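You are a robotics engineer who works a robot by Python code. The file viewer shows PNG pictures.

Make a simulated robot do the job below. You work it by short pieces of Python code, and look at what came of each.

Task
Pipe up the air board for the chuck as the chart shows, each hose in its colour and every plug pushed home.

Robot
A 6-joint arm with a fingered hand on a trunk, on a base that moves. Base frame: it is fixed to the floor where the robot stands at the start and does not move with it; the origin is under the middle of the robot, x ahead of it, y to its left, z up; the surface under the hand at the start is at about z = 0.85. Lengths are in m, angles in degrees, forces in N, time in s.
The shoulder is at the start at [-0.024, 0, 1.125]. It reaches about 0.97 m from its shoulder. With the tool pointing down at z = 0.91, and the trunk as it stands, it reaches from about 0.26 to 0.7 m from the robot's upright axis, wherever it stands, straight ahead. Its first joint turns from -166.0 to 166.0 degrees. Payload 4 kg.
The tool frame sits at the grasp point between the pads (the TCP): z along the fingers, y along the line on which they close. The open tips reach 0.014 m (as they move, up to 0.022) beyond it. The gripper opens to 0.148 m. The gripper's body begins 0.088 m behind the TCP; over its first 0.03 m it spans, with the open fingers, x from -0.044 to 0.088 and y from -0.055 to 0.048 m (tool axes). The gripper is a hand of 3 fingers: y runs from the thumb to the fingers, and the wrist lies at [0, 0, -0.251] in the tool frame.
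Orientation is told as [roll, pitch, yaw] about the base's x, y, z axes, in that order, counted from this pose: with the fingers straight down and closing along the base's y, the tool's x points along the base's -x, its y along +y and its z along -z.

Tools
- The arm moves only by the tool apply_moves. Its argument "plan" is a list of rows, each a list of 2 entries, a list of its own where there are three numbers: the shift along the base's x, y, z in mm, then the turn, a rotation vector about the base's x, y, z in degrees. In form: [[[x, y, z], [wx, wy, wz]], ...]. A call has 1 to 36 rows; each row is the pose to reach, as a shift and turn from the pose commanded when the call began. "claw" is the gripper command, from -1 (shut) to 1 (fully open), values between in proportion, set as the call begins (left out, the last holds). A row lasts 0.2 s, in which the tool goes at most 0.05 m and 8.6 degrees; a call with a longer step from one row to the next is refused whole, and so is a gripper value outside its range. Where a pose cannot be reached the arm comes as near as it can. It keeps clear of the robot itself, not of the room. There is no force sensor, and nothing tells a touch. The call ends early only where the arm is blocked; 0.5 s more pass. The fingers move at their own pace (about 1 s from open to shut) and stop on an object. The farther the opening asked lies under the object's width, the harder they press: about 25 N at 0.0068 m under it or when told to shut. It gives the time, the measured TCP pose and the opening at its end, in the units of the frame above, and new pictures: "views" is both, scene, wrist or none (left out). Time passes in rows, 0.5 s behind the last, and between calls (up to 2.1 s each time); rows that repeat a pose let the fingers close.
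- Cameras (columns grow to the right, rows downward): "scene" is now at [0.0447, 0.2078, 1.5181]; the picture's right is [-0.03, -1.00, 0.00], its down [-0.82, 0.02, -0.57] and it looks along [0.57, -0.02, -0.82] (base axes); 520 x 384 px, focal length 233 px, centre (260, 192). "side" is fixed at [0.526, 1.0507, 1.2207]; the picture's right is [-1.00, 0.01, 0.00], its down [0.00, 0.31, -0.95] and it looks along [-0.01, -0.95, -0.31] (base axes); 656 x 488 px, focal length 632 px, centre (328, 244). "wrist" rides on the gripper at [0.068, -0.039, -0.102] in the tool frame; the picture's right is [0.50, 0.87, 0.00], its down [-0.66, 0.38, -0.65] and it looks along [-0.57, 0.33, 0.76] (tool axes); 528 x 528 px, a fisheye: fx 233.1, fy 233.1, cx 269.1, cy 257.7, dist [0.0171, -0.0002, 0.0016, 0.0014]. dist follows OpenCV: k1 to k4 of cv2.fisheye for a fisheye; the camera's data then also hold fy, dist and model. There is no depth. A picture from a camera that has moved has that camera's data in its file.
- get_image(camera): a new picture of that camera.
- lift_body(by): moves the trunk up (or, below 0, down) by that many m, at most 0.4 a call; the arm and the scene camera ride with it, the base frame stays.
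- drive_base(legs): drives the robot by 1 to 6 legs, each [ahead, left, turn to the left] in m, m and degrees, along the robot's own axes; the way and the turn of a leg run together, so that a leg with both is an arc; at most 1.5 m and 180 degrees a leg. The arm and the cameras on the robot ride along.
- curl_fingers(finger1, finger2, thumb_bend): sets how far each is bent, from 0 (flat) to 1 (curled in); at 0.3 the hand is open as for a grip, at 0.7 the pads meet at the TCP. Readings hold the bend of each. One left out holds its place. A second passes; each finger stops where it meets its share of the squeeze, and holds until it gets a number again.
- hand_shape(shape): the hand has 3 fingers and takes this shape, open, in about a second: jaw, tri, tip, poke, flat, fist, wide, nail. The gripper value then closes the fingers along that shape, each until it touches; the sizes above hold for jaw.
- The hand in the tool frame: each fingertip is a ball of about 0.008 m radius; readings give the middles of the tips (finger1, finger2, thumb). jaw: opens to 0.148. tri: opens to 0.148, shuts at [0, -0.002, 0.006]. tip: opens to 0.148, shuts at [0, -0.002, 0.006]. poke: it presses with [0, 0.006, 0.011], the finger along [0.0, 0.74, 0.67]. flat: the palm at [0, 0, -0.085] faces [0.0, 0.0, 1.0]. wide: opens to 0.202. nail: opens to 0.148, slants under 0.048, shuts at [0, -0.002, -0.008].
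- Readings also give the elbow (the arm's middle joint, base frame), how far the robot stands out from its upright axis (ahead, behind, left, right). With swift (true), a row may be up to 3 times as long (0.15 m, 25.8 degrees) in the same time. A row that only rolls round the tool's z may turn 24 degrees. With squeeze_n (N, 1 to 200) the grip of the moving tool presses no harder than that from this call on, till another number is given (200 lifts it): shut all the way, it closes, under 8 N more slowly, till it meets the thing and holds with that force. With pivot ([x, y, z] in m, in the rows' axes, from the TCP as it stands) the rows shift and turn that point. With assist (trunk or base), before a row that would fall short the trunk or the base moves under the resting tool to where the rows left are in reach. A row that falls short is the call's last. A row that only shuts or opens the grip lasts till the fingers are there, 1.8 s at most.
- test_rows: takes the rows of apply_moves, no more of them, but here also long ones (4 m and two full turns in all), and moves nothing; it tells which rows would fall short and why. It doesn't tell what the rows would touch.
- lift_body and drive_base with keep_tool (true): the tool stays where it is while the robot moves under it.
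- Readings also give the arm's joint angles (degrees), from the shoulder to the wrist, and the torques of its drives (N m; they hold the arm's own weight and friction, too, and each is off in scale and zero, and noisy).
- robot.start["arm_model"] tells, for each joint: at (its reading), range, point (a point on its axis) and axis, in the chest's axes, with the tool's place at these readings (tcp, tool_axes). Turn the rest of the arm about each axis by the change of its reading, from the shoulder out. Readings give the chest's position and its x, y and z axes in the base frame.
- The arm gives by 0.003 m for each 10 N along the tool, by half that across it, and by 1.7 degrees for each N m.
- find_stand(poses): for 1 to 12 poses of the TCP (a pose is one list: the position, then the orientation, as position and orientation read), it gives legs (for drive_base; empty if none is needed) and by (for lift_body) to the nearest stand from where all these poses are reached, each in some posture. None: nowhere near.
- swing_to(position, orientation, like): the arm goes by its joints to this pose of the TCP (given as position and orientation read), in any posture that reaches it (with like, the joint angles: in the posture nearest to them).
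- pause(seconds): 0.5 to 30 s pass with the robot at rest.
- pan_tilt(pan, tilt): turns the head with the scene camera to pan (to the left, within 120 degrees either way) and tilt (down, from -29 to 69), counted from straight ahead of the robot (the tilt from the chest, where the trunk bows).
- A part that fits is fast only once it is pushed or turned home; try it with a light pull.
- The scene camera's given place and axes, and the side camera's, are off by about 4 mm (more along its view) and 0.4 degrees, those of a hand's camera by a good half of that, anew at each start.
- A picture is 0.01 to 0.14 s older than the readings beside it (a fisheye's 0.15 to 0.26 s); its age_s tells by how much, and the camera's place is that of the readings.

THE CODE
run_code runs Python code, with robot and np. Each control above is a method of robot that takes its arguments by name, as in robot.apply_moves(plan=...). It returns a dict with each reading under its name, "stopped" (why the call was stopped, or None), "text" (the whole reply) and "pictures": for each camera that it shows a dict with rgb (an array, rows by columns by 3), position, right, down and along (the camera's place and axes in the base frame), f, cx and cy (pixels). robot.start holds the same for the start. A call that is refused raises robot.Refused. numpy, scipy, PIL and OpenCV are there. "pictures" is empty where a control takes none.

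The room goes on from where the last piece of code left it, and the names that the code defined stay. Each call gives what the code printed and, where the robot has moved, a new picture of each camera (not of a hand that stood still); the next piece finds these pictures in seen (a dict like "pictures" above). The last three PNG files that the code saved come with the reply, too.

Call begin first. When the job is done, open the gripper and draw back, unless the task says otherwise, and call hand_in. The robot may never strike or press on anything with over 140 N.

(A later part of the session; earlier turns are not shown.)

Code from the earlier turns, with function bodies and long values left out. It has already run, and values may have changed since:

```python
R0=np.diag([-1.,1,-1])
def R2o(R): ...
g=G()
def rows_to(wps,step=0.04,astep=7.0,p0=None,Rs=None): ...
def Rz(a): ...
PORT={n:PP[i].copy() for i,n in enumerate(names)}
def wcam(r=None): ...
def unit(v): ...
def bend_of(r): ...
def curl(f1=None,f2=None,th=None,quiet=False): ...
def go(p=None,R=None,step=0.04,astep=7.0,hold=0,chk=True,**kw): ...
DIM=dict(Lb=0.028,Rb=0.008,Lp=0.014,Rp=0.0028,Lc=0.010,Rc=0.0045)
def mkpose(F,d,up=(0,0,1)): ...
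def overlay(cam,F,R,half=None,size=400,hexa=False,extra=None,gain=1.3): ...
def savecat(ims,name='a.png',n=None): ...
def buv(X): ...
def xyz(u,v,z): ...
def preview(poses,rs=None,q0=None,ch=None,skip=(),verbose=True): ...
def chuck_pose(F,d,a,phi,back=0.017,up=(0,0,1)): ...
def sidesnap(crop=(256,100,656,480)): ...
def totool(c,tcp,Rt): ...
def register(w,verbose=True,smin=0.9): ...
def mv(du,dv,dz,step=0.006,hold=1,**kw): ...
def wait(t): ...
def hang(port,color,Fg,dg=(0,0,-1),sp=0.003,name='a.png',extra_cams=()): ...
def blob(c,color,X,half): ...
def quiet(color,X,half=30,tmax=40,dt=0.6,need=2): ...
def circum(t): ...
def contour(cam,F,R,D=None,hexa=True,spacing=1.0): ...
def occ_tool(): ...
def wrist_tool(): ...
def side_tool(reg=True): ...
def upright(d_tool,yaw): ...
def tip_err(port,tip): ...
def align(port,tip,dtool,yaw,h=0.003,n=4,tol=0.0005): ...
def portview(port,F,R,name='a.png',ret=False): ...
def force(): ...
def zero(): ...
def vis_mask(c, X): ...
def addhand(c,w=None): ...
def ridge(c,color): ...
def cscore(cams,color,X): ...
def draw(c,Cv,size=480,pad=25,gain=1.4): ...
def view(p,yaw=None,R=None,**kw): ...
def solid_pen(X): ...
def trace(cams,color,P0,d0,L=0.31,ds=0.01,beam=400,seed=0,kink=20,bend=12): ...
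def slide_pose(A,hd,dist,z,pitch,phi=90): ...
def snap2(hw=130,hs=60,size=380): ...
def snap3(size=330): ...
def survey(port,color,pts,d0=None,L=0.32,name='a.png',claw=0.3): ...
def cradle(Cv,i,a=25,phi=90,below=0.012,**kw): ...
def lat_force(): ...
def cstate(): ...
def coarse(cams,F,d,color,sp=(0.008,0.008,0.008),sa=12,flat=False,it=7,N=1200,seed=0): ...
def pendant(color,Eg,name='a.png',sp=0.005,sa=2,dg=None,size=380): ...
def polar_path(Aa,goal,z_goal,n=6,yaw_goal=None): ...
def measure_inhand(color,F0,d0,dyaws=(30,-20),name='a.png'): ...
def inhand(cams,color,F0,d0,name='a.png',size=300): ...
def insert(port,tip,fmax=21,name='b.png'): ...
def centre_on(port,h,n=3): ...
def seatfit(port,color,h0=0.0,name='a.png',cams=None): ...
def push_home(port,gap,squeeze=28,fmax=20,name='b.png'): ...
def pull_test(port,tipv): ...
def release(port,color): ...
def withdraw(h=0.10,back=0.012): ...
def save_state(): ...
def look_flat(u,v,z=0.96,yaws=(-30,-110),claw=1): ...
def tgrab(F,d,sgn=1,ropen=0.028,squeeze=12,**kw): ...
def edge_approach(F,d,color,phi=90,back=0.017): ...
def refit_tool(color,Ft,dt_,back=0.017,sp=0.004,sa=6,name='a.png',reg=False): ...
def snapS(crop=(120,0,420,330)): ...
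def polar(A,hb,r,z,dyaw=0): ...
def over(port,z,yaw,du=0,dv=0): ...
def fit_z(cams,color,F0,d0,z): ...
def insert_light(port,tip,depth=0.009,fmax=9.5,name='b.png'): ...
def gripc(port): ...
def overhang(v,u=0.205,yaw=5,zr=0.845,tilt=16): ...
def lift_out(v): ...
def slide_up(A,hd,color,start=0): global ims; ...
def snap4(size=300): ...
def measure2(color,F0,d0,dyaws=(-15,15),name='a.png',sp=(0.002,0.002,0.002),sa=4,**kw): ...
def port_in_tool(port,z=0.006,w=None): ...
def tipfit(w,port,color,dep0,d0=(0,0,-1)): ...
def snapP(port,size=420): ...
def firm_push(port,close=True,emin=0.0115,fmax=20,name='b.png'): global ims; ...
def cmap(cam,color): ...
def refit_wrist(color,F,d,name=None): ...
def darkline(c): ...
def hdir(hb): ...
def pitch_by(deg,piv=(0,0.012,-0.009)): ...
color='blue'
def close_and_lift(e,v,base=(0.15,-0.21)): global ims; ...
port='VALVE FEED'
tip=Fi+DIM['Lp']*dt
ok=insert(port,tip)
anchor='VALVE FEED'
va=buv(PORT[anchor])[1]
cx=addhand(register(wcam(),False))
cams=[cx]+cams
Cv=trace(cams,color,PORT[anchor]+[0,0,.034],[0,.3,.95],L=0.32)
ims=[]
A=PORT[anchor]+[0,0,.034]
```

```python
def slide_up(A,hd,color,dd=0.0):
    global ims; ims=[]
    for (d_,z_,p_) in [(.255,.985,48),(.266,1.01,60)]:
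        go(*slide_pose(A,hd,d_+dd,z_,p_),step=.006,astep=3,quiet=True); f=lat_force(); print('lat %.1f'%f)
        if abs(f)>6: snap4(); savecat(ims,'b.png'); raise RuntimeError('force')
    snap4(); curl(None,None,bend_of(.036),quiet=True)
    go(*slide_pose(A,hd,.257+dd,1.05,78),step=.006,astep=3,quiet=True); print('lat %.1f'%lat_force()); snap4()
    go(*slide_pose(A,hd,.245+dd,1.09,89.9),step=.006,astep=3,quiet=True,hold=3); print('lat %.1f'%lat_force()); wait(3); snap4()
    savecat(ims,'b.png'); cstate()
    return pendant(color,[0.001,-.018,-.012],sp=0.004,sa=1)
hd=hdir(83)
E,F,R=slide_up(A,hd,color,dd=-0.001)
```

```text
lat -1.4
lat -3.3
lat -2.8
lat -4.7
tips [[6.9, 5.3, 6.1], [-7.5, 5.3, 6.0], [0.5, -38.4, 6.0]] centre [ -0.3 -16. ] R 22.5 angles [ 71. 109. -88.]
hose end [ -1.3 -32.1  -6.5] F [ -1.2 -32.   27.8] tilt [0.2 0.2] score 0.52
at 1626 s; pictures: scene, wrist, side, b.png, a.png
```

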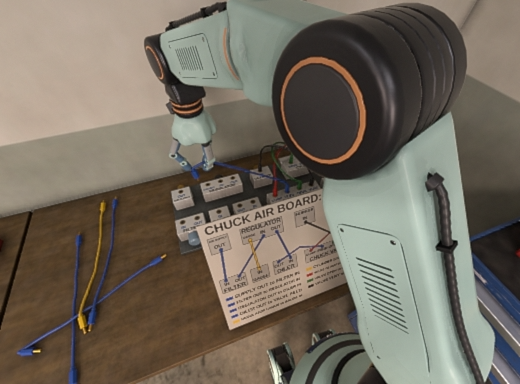

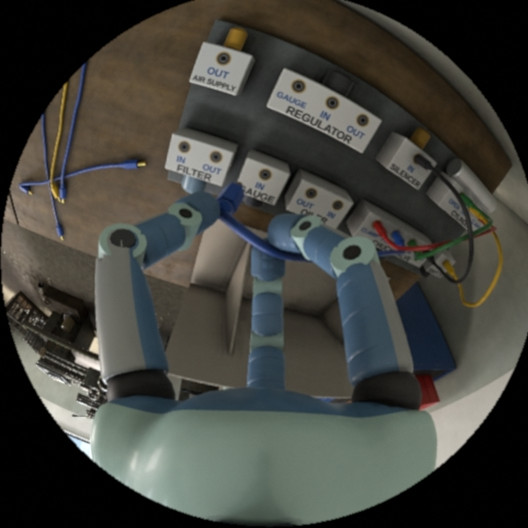

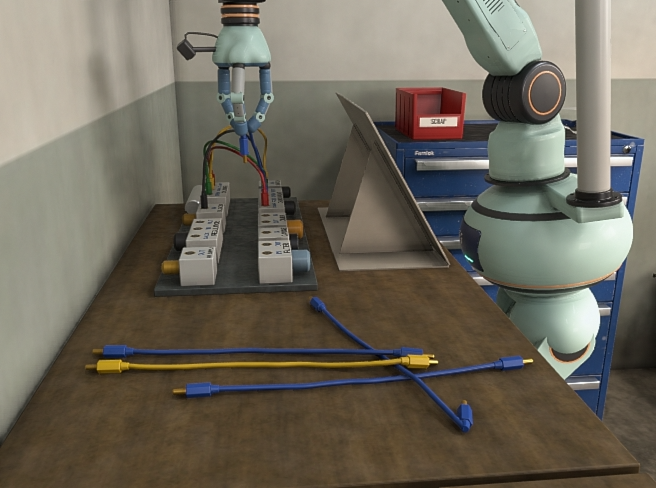

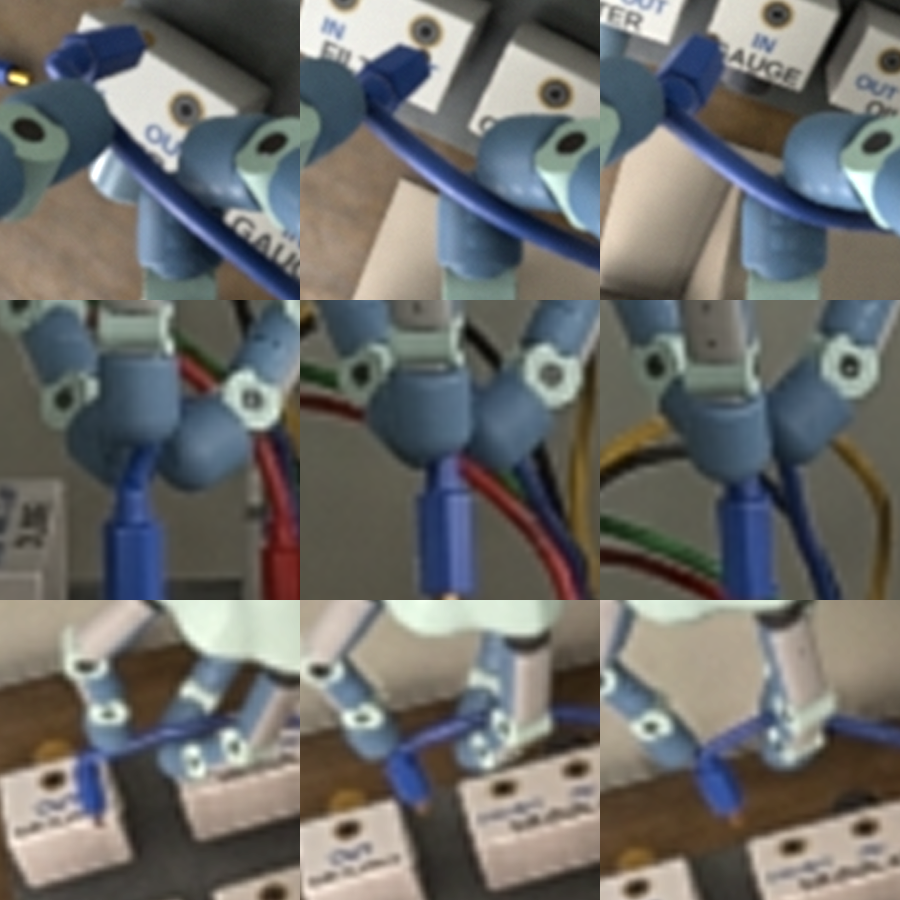

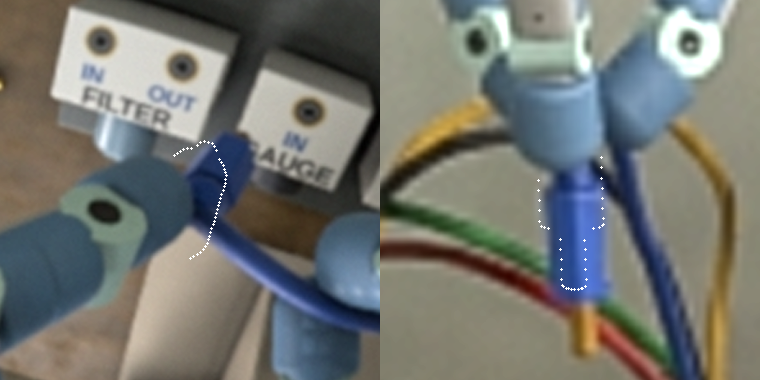

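```python
up_dir=unit(g.p-A); ims=[]; zero()
for k in range(3):
    go(g.p+0.004*up_dir,step=0.002,hold=2,quiet=True,chk=False); f=lat_force(); print('lat %.1f'%f); snap4()
    if abs(f)>5: break
wait(1.5); savecat(ims,'b.png'); print(np.linalg.norm(g.p-A))
E,F,R=pendant(color,[0.001,-.015,-.011],sp=0.005,sa=2)
```

```text
lat -1.0
lat 0.2
lat 1.2
0.30114214594314265
hose end [ -1.5 -15.8  -7.3] F [ -1.7 -15.6  27. ] tilt [-0.3  0.4] score 1.03
at 1631 s; pictures: scene, wrist, side, b.png, a.png
```

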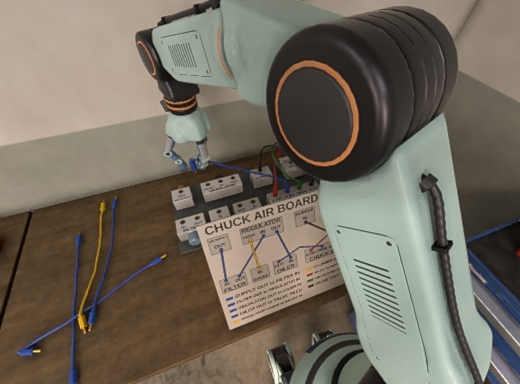

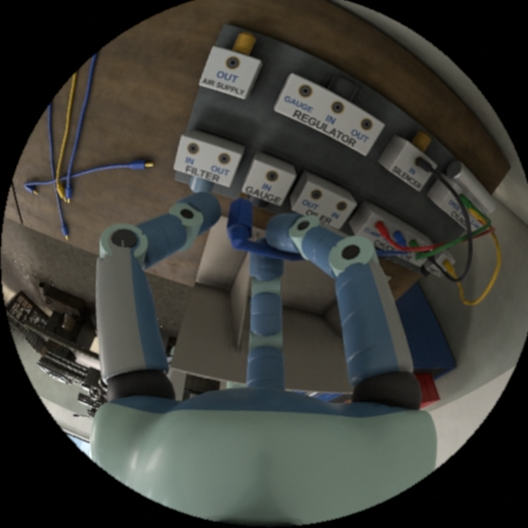

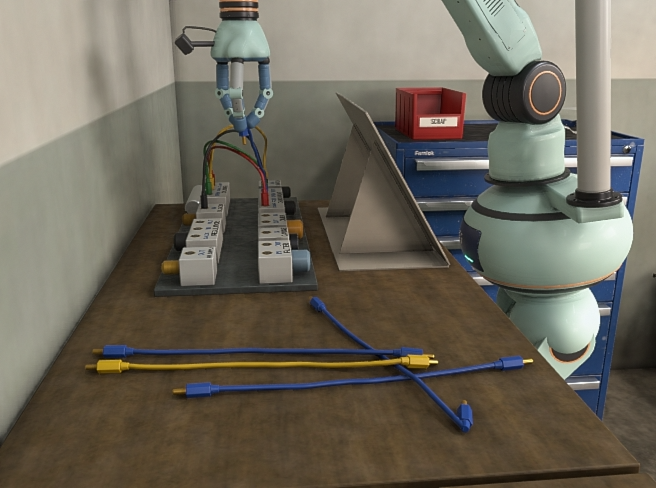

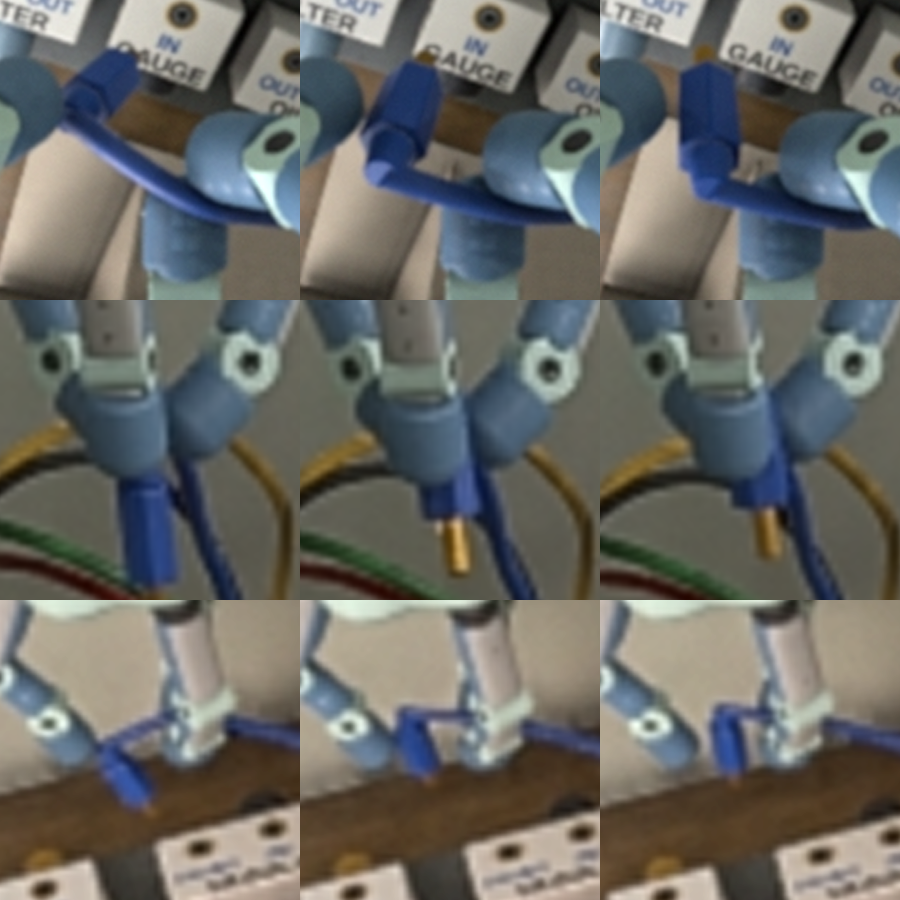

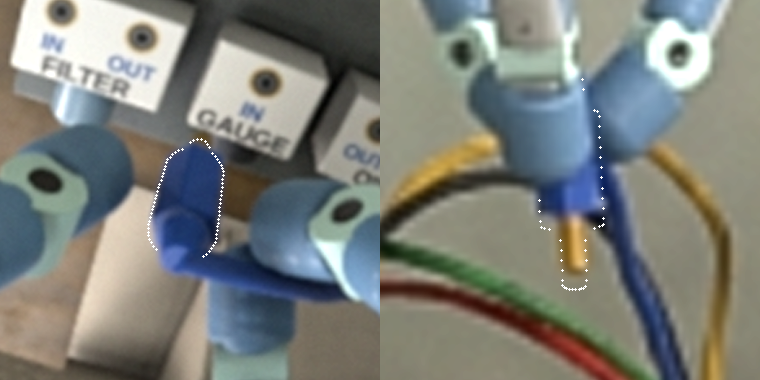

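```python
def draw_in(color,pull1=0.005):
    global ims; ims=[]
    go(g.p+pull1*up_dir,step=0.003,hold=1,squeeze_n=8,quiet=True,chk=False); print('lat %.1f'%lat_force())
    curl(bend_of(.009),bend_of(.009),bend_of(.030),quiet=True); cstate(); snap4()
    go(*pitch_by(-8),step=0.002,astep=2,hold=2,quiet=True,chk=False)
    go(g.p+0.003*up_dir,step=0.002,hold=2,quiet=True,chk=False); print('lat %.1f'%lat_force()); wait(1.5); snap4(); cstate()
    savecat(ims,'b.png')
    return pendant(color,[0.0,-.009,-.011],sp=0.003,sa=4)
E,F,R=draw_in(color)
```

```text
lat 1.7
tips [[9.1, 4.4, 6.2], [-8.2, 4.2, 6.2], [-0.3, -29.9, 5.9]] centre [  0.6 -11.7] R 18.2 angles [ 62. 119. -93.]
lat 1.4
tips [[9.1, 4.4, 6.2], [-8.2, 4.2, 6.2], [-0.3, -29.9, 5.9]] centre [  0.6 -11.7] R 18.2 angles [ 62. 119. -93.]
hose end [-1.1 -2.6 -5.4] F [  0.1 -12.8  27.3] tilt [  2.1 -17.1] score 1.10
at 1638 s; pictures: scene, wrist, side, b.png, a.png
```

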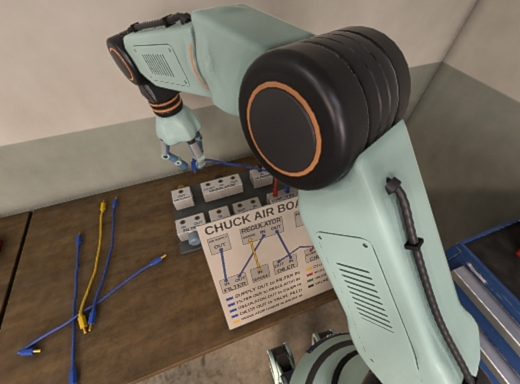

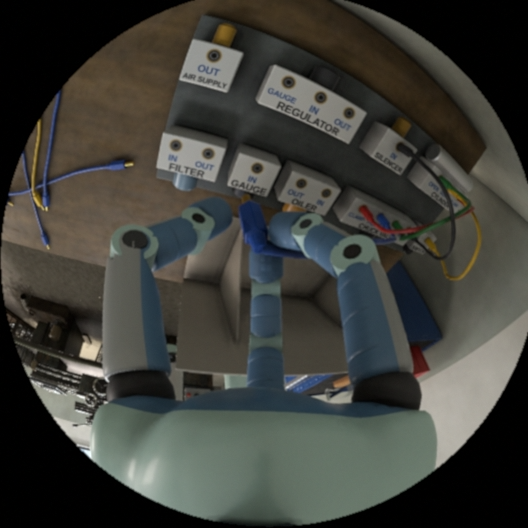

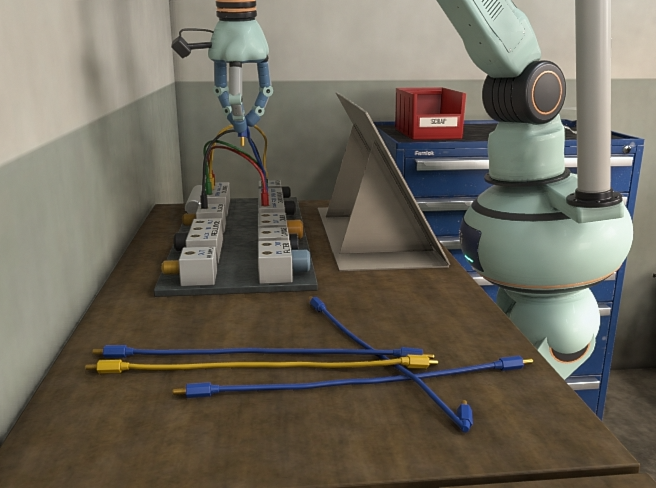

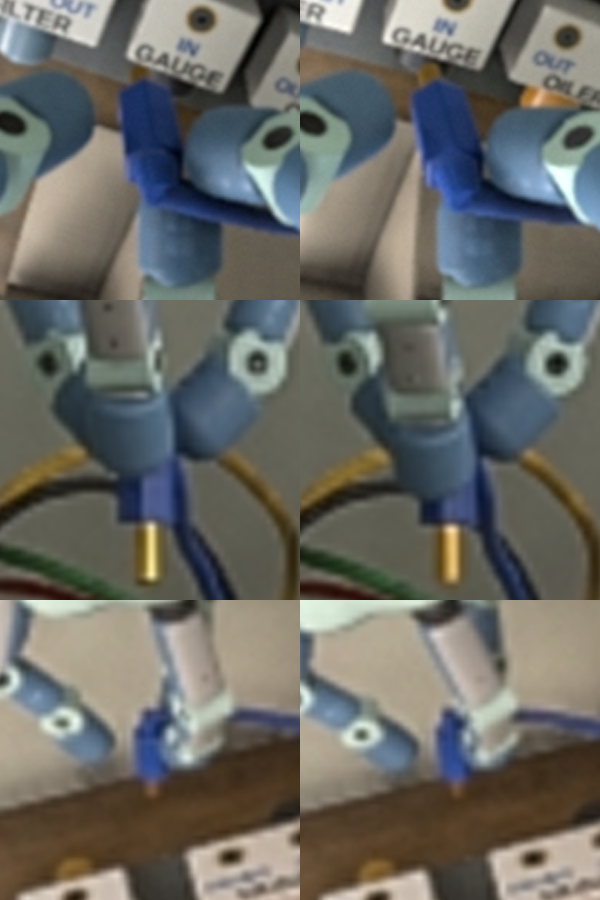

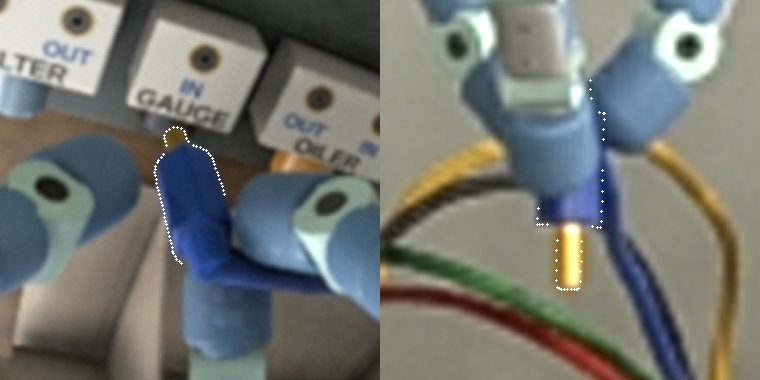

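```python
ims=[]
go(g.p-0.004*up_dir,step=0.002,hold=2,quiet=True,chk=False); wait(1); snap4(); cstate()
E,F,R=pendant(color,[0.0,-.006,-.008],sp=0.003,sa=6); savecat(ims,'b.png')
```

```text
tips [[9.1, 4.4, 6.2], [-8.2, 4.2, 6.2], [-0.3, -29.9, 5.9]] centre [  0.6 -11.7] R 18.2 angles [ 62. 119. -93.]
hose end [-1.2 -2.8 -5.2] F [  1.  -12.4  27.7] tilt [  3.6 -16. ] score 1.16
at 1640 s; pictures: scene, wrist, side, a.png, b.png
```

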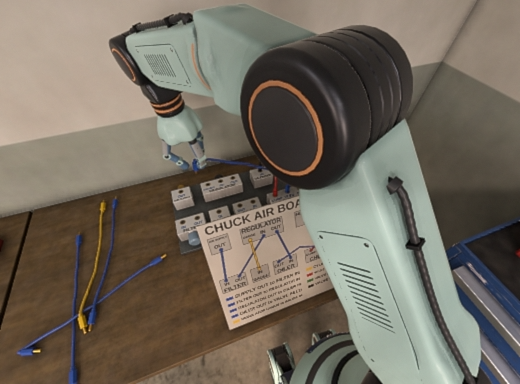

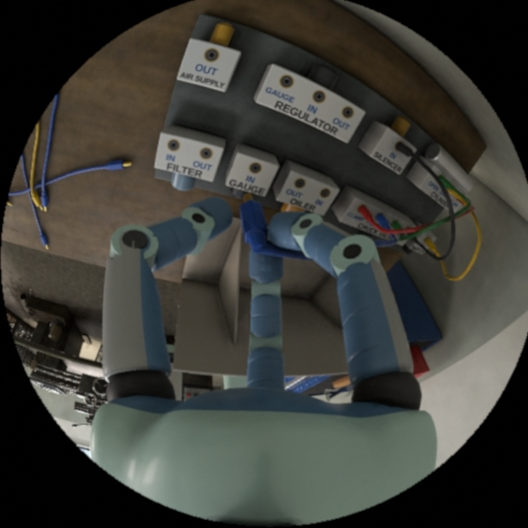

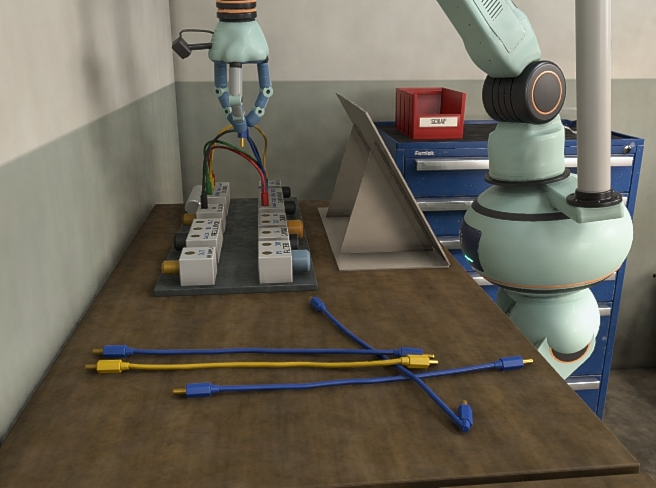

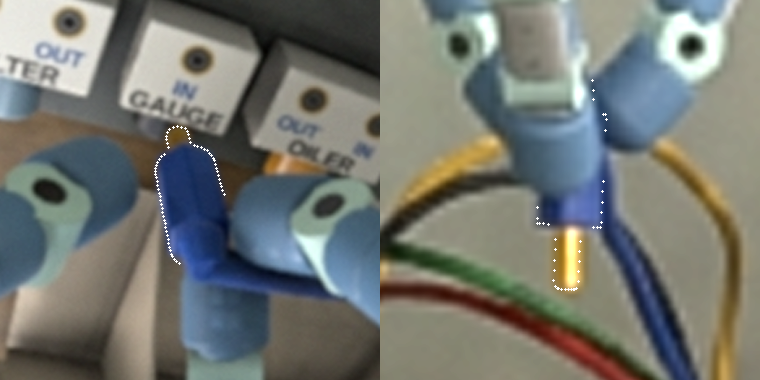

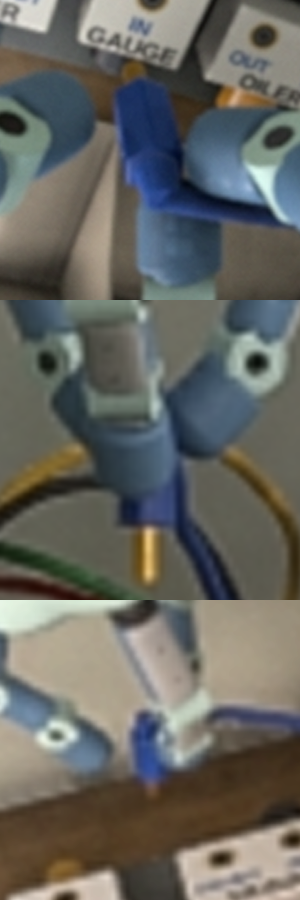

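```python
ims=[]
curl(bend_of(.0065),bend_of(.0065),None,quiet=True); wait(1); snap4(); cstate()
E,F,R=pendant(color,[0.0,-.005,-.008],sp=0.003,sa=8); savecat(ims,'b.png')
```

```text
tips [[8.6, 5.0, 7.7], [-8.1, 3.7, 6.4], [-0.3, -29.9, 5.9]] centre [  1.5 -11.8] R 18.2 angles [ 67. 122. -96.]
hose end [-1.7 -3.1 -2.9] F [  0.  -13.   29.8] tilt [  3.  -16.6] score 1.05
at 1641 s; pictures: scene, wrist, side, a.png, b.png
```

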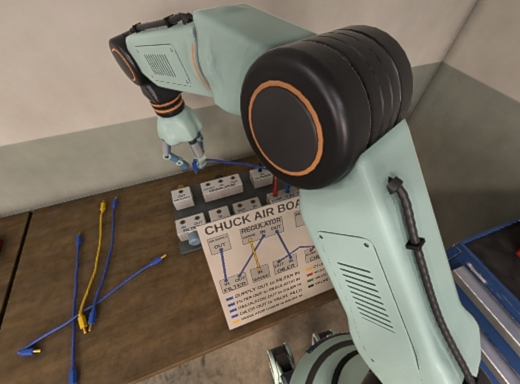

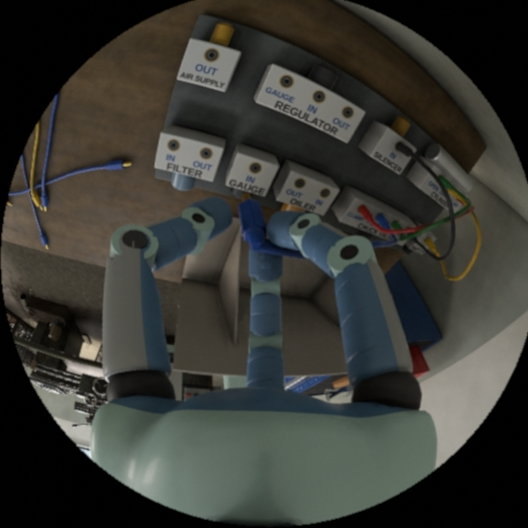

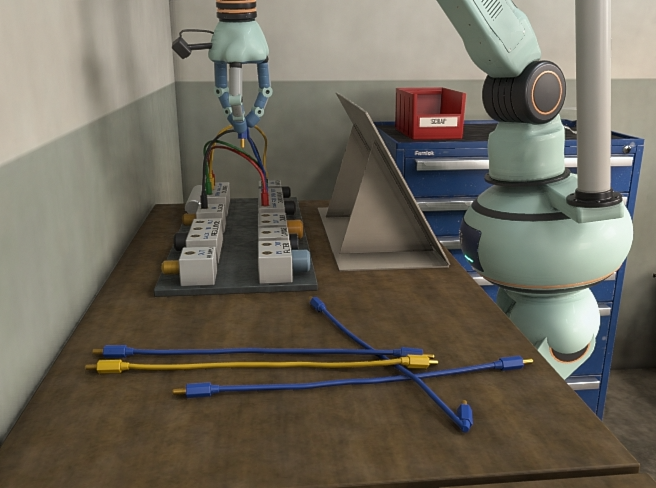

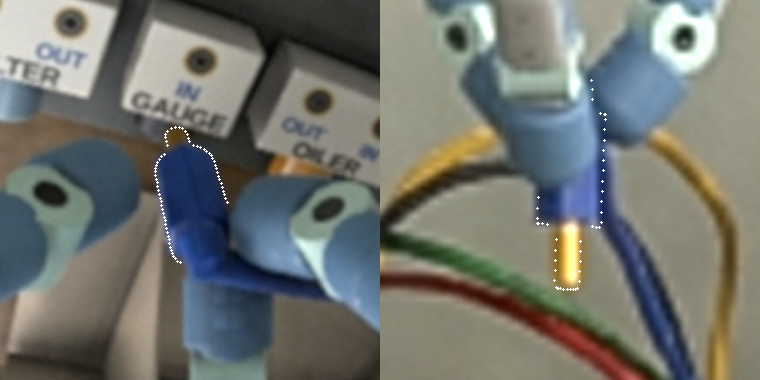

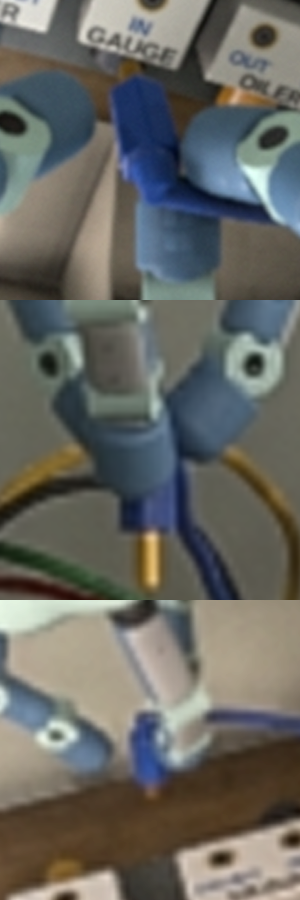

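```python
ims=[]; dest='OILER OUT'; Pd=PORT[dest]
curl(None,None,bend_of(.0195),quiet=True); wait(0.5); snap4(); cstate()
Rup=slide_pose(A,hd,.2,1.1,93)[1]
for d_,z_ in [(0.235,1.09),(0.20,1.06),(0.175,1.01)]:
    p=A+hd*d_; p[2]=z_
    go(p,Rup,step=0.005,astep=2,quiet=True,hold=1); cstate(); snap4()
savecat(ims,'b.png')
E,F,R=pendant(color,[-0.001,-0.002,-.004],sp=0.003,sa=8,dg=[0.03,-0.2,1])
```

```text
tips [[8.3, 5.3, 6.4], [-7.4, 3.7, 6.7], [0.4, -20.3, 5.7]] centre [ 1.6 -6.6] R 13.7 angles [ 61. 131. -95.]
tips [[7.5, 5.2, 6.1], [-9.9, 2.5, 5.9], [0.0, -21.1, 5.6]] centre [ 0.5 -7. ] R 14.1 angles [ 60. 137. -92.]
tips [[7.5, 5.2, 6.1], [-8.7, 2.3, 6.1], [0.0, -21.1, 5.6]] centre [ 1.4 -7.3] R 13.9 angles [ 64. 136. -96.]
tips [[7.5, 5.2, 6.1], [-8.7, 2.3, 6.1], [0.0, -21.1, 5.6]] centre [ 1.4 -7.3] R 13.9 angles [ 64. 136. -96.]
hose end [-4.3  5.4 -6.2] F [ -4.1 -11.6  23.6] tilt [  0.4 -28.3] score 0.68
at 1667 s; pictures: scene, wrist, side, b.png, a.png
```

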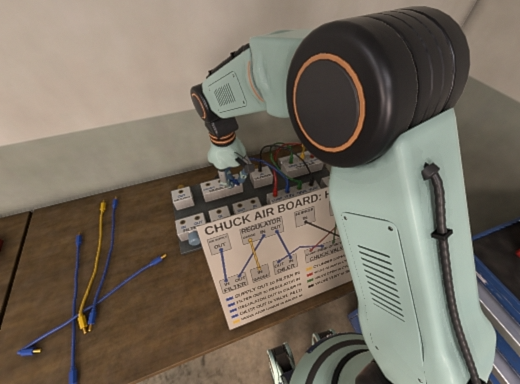

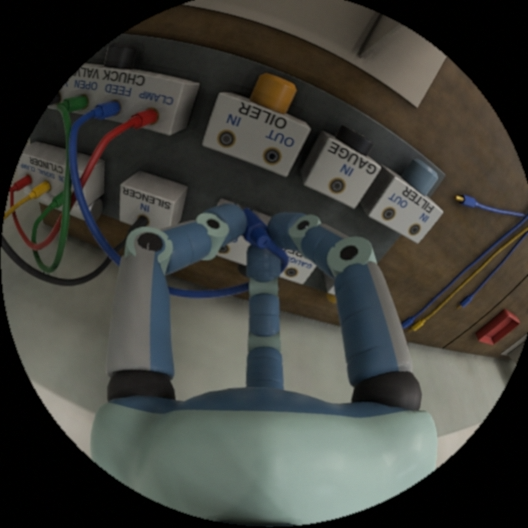

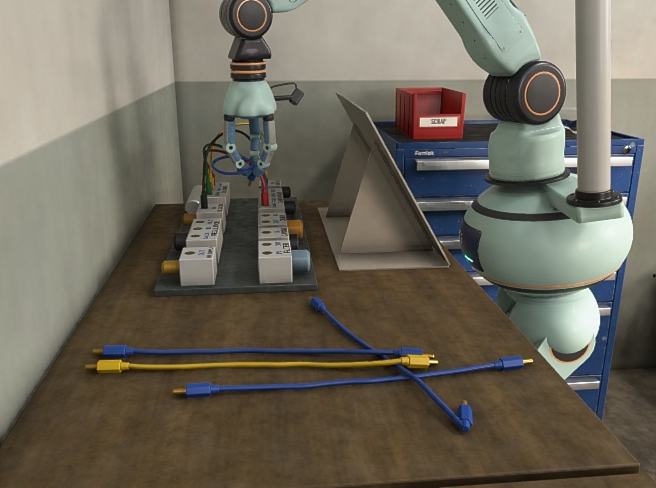

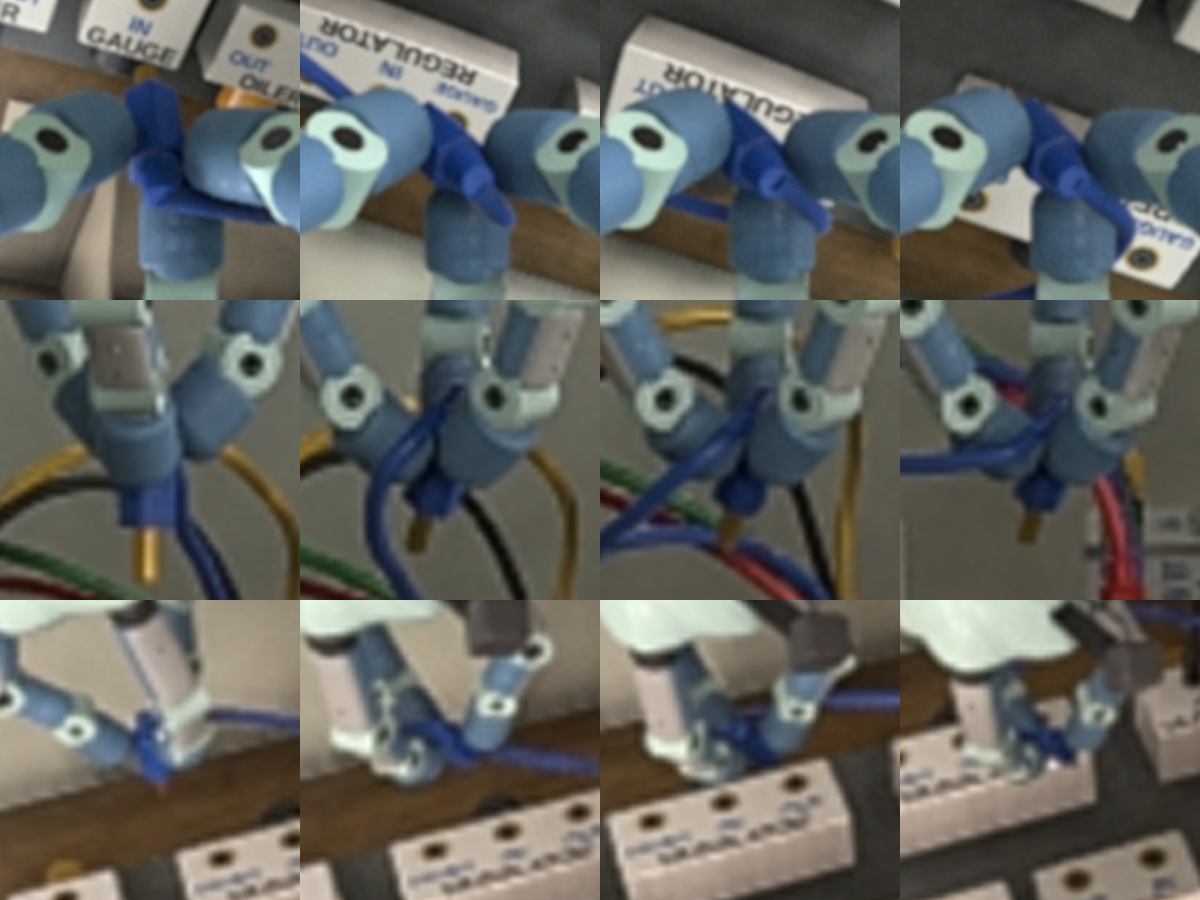

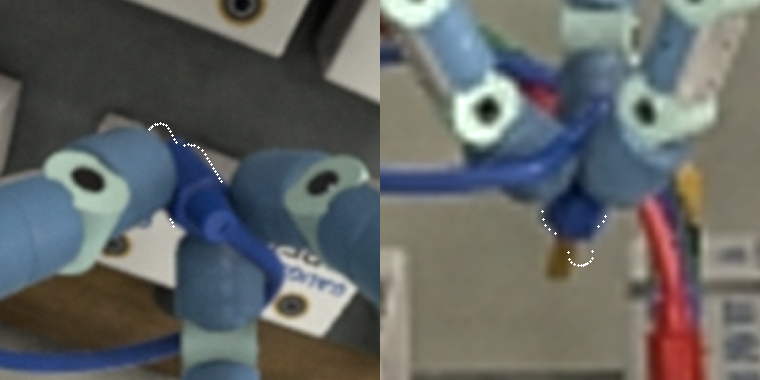

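```python
print(R2o(g.R),g.last['joint angles']); ims=[]
for y in (-45,-90,-135,-180):
    go(None,Rz(y)@R0,astep=3,quiet=True,hold=1); cstate(); snap4()
savecat(ims,'b.png')
```

```text
[-3.    0.   -2.07] [-18.8, 25.6, 0.0, 90.3, -6.1, 58.1, -65.8]
tips [[6.6, 4.1, 5.8], [-8.1, 3.6, 6.2], [-0.9, -22.1, 5.2]] centre [-0.3 -8.1] R 14.0 angles [ 60. 124. -92.]
tips [[6.6, 4.1, 5.8], [-8.1, 3.6, 6.2], [-0.9, -22.1, 5.2]] centre [-0.3 -8.1] R 14.0 angles [ 60. 124. -92.]
tips [[6.6, 4.1, 5.8], [-8.1, 3.6, 6.2], [-0.9, -22.1, 5.2]] centre [-0.3 -8.1] R 14.0 angles [ 60. 124. -92.]
tips [[5.8, 3.5, 5.9], [-8.1, 3.6, 6.2], [-0.9, -22.1, 5.2]] centre [-1.2 -8.3] R 13.8 angles [ 59. 120. -89.]
at 1681 s; pictures: scene, wrist, side, b.png
```

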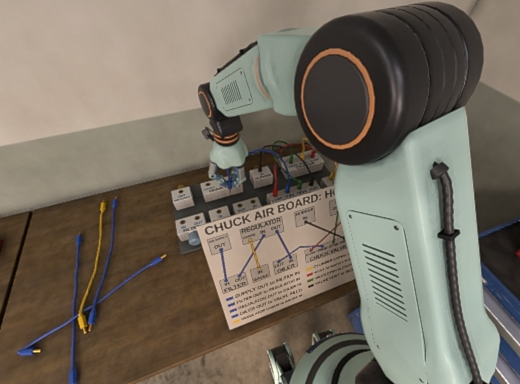

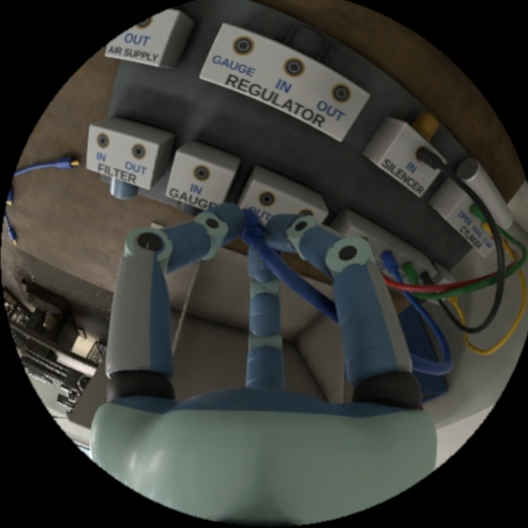

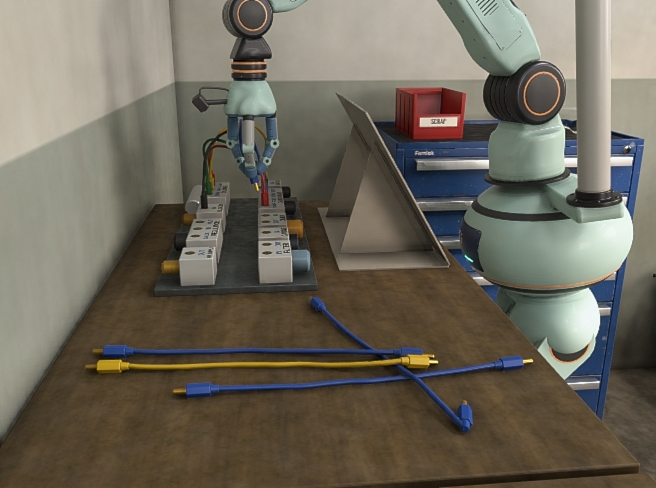

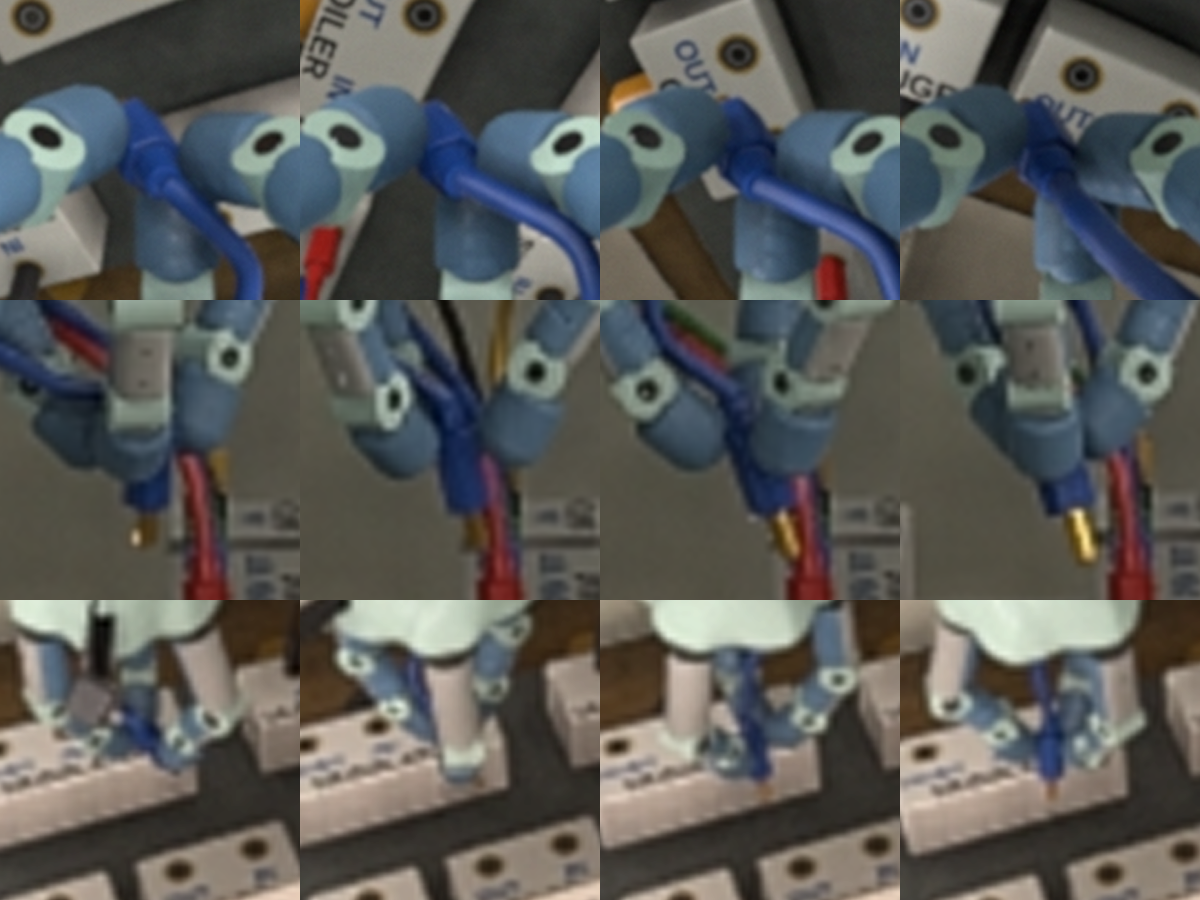

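```python
_slide_pose0=slide_pose
def slide_pose(A,hd,dist,z,pitch,phi=90):
    assert pitch<90; return _slide_pose0(A,hd,dist,z,pitch,phi)
go(xyz(0.648,-0.112,0.985),None,step=0.004,quiet=True,hold=3)
Fi,Ri=measure2(color,[-0.006,-0.011,0.025],[-0.25,-0.15,1],dyaws=(35,-20),sp=(0.003,0.003,0.003),sa=8); cstate()
```

```text
fit F [-0.0061 -0.012   0.0258] d [-0.3234 -0.1836  0.9283] n [25, 36, 46, 48, 32, 21] med px 0.28 
in hand F [ -6.1 -12.   25.8] tip [-10.8 -14.7  39.4] tilt xy [-18.5 -10.5]
tips [[5.8, 3.5, 5.9], [-8.1, 3.6, 6.2], [-0.9, -22.1, 5.2]] centre [-1.2 -8.3] R 13.8 angles [ 59. 120. -89.]
at 1694 s; pictures: scene, wrist, side, a.png
```

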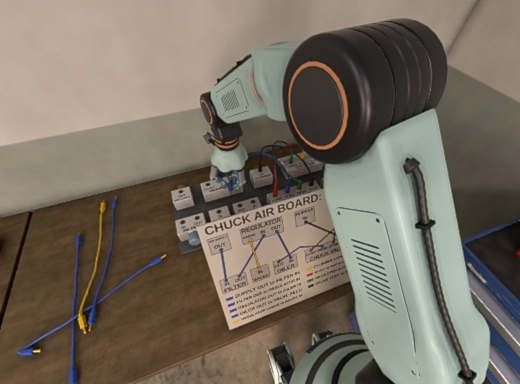

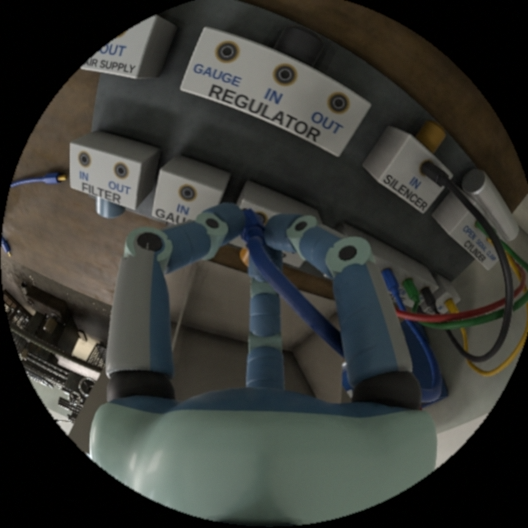

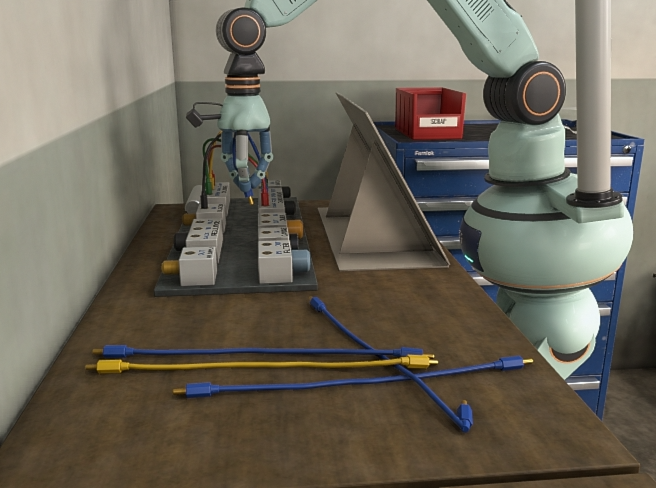

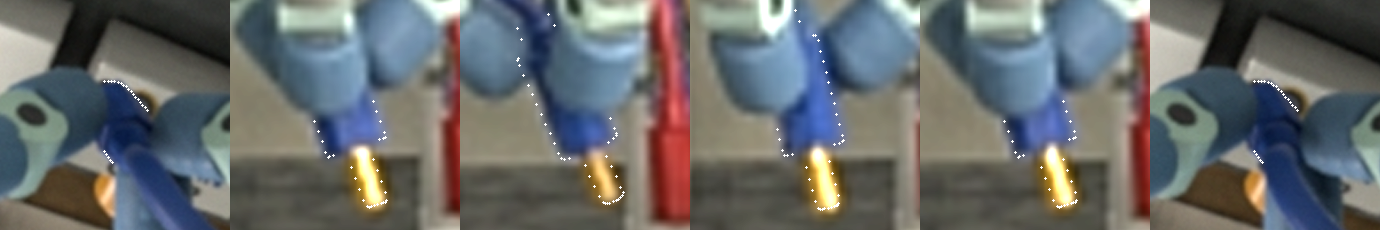

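```python
dt=Ri[:,0].copy(); tip=Fi+DIM['Lp']*dt+[0,0,0.0005]
R=upright(dt,-180); p1=Pd+xyz(0.004,0,0.022)-R@tip; print(R2o(R))
print(preview(rows_to([(p1,R),(Pd-R@tip-[0,0,0.008],R)],0.005,3),verbose=False)['clear'])
go(p1,R,step=0.004,astep=2,quiet=True,hold=3)
Fi,Ri=measure2(color,Fi,dt,dyaws=(),sp=(0.001,0.001,0.001),sa=2); cstate()
```

```text
[  11.19     18.8661 -178.1351]
[(16.6, 'oiler', 'th', 14), (26.5, 'gauge', 'th', 14), (32.9, 'chart', 'wrist', 14)]
fit F [-0.0049 -0.0126  0.0247] d [-0.2549 -0.443   0.8595] n [17, 23] med px 0.11 
in hand F [ -4.9 -12.6  24.7] tip [ -8.6 -19.1  37.3] tilt xy [-14.6 -25.4]
tips [[5.8, 3.5, 5.9], [-8.1, 3.6, 6.2], [-0.9, -22.1, 5.2]] centre [-1.2 -8.3] R 13.8 angles [ 59. 120. -89.]
at 1697 s; pictures: scene, wrist, side, a.png
```

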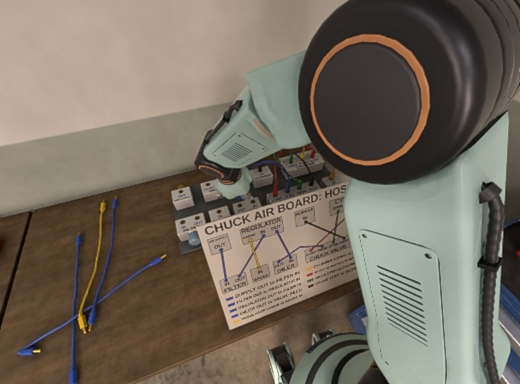

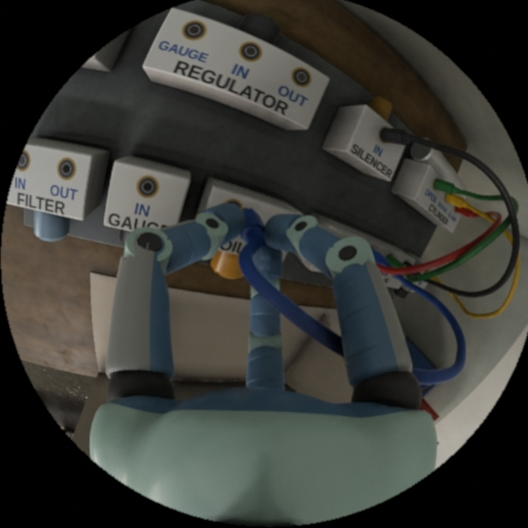

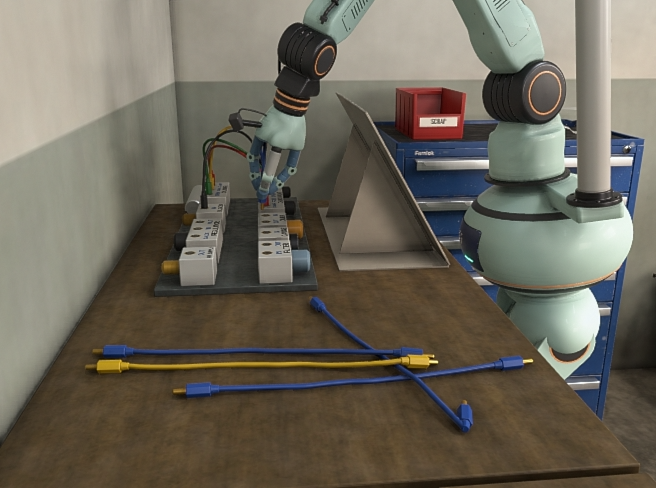

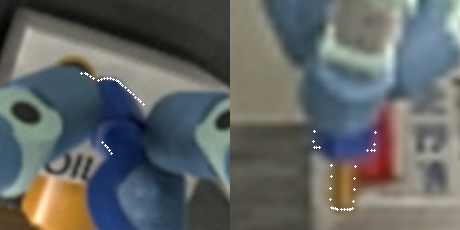

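```python
Fo=np.array([-0.0061,-0.012,0.0258]); do=unit([-0.3234,-0.1836,0.9283])
cw,cs=wrist_tool(),side_tool()
def fullov(c,F,R,size=420,hm=0.03,gain=1.9):
    c2={k:v for k,v in c.items() if k!='occ'}; return overlay(c2,F,R,size=size,half=hm*c['f']/np.linalg.norm(c['position']),gain=gain)
savecat([fullov(cw,*mkpose(Fo,do)),fullov(cw,Fi,Ri),fullov(cs,*mkpose(Fo,do))],'a.png')
```

```text
at 1697 s; pictures: a.png
```

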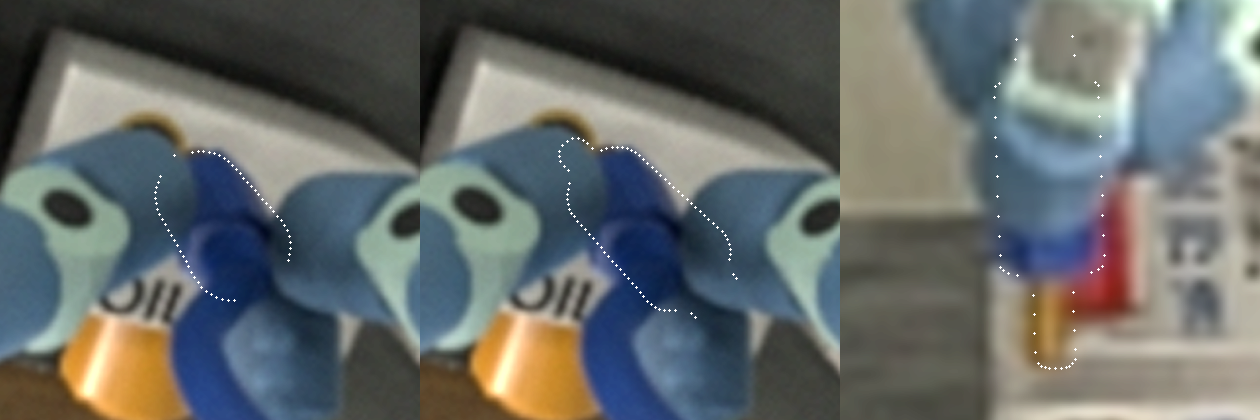

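```python
go(g.p+xyz(0.012,0,0.004),step=0.004,hold=2,quiet=True)
Fi,Ri=measure2(color,Fo+[0.0005,0,0],do,dyaws=(-45,30),sp=(0.001,0.001,0.001),sa=3); cstate()
```

```text
would fall short: row 16, 17, 18 (row 16: joint 6 at its end (1 is at the shoulder); short by 0.002 m and 3.0 degrees; another posture of the arm reaches the last pose; with assist the robot looks for a place from which the rows are in reach)
fingertips at the last pose, as now bent (base frame): [[0.638, -0.08, 0.974], [0.629, -0.071, 0.969], [0.653, -0.058, 0.967]]
Traceback (most recent call last):
  File "code212", line 2, in <module>
    Fi,Ri=measure2(color,Fo+[0.0005,0,0],do,dyaws=(-45,30),sp=(0.001,0.001,0.001),sa=3); cstate()
          ~~~~~~~~^^^^^^^^^^^^^^^^^^^^^^^^^^^^^^^^^^^^^^^^^^^^^^^^^^^^^^^^^^^^^^^^^^^^^
  File "code151", line 4, in measure2
    go(None,Rz(dy)@R_,astep=2.5,hold=3,quiet=True,minclear=-3); cams.append(side_tool())
    ~~^^^^^^^^^^^^^^^^^^^^^^^^^^^^^^^^^^^^^^^^^^^^^^^^^^^^^^^^
  File "code19", line 9, in go
    return path([(p,R)],step,astep,hold,chk,**kw)
  File "code25", line 61, in path
    if not ok: print(t); raise RuntimeError('out of reach')
                         ^^^^^^^^^^^^^^^^^^^^^^^^^^^^^^^^^^
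RuntimeError: out of reach
at 1698 s; pictures: scene, wrist, side
```

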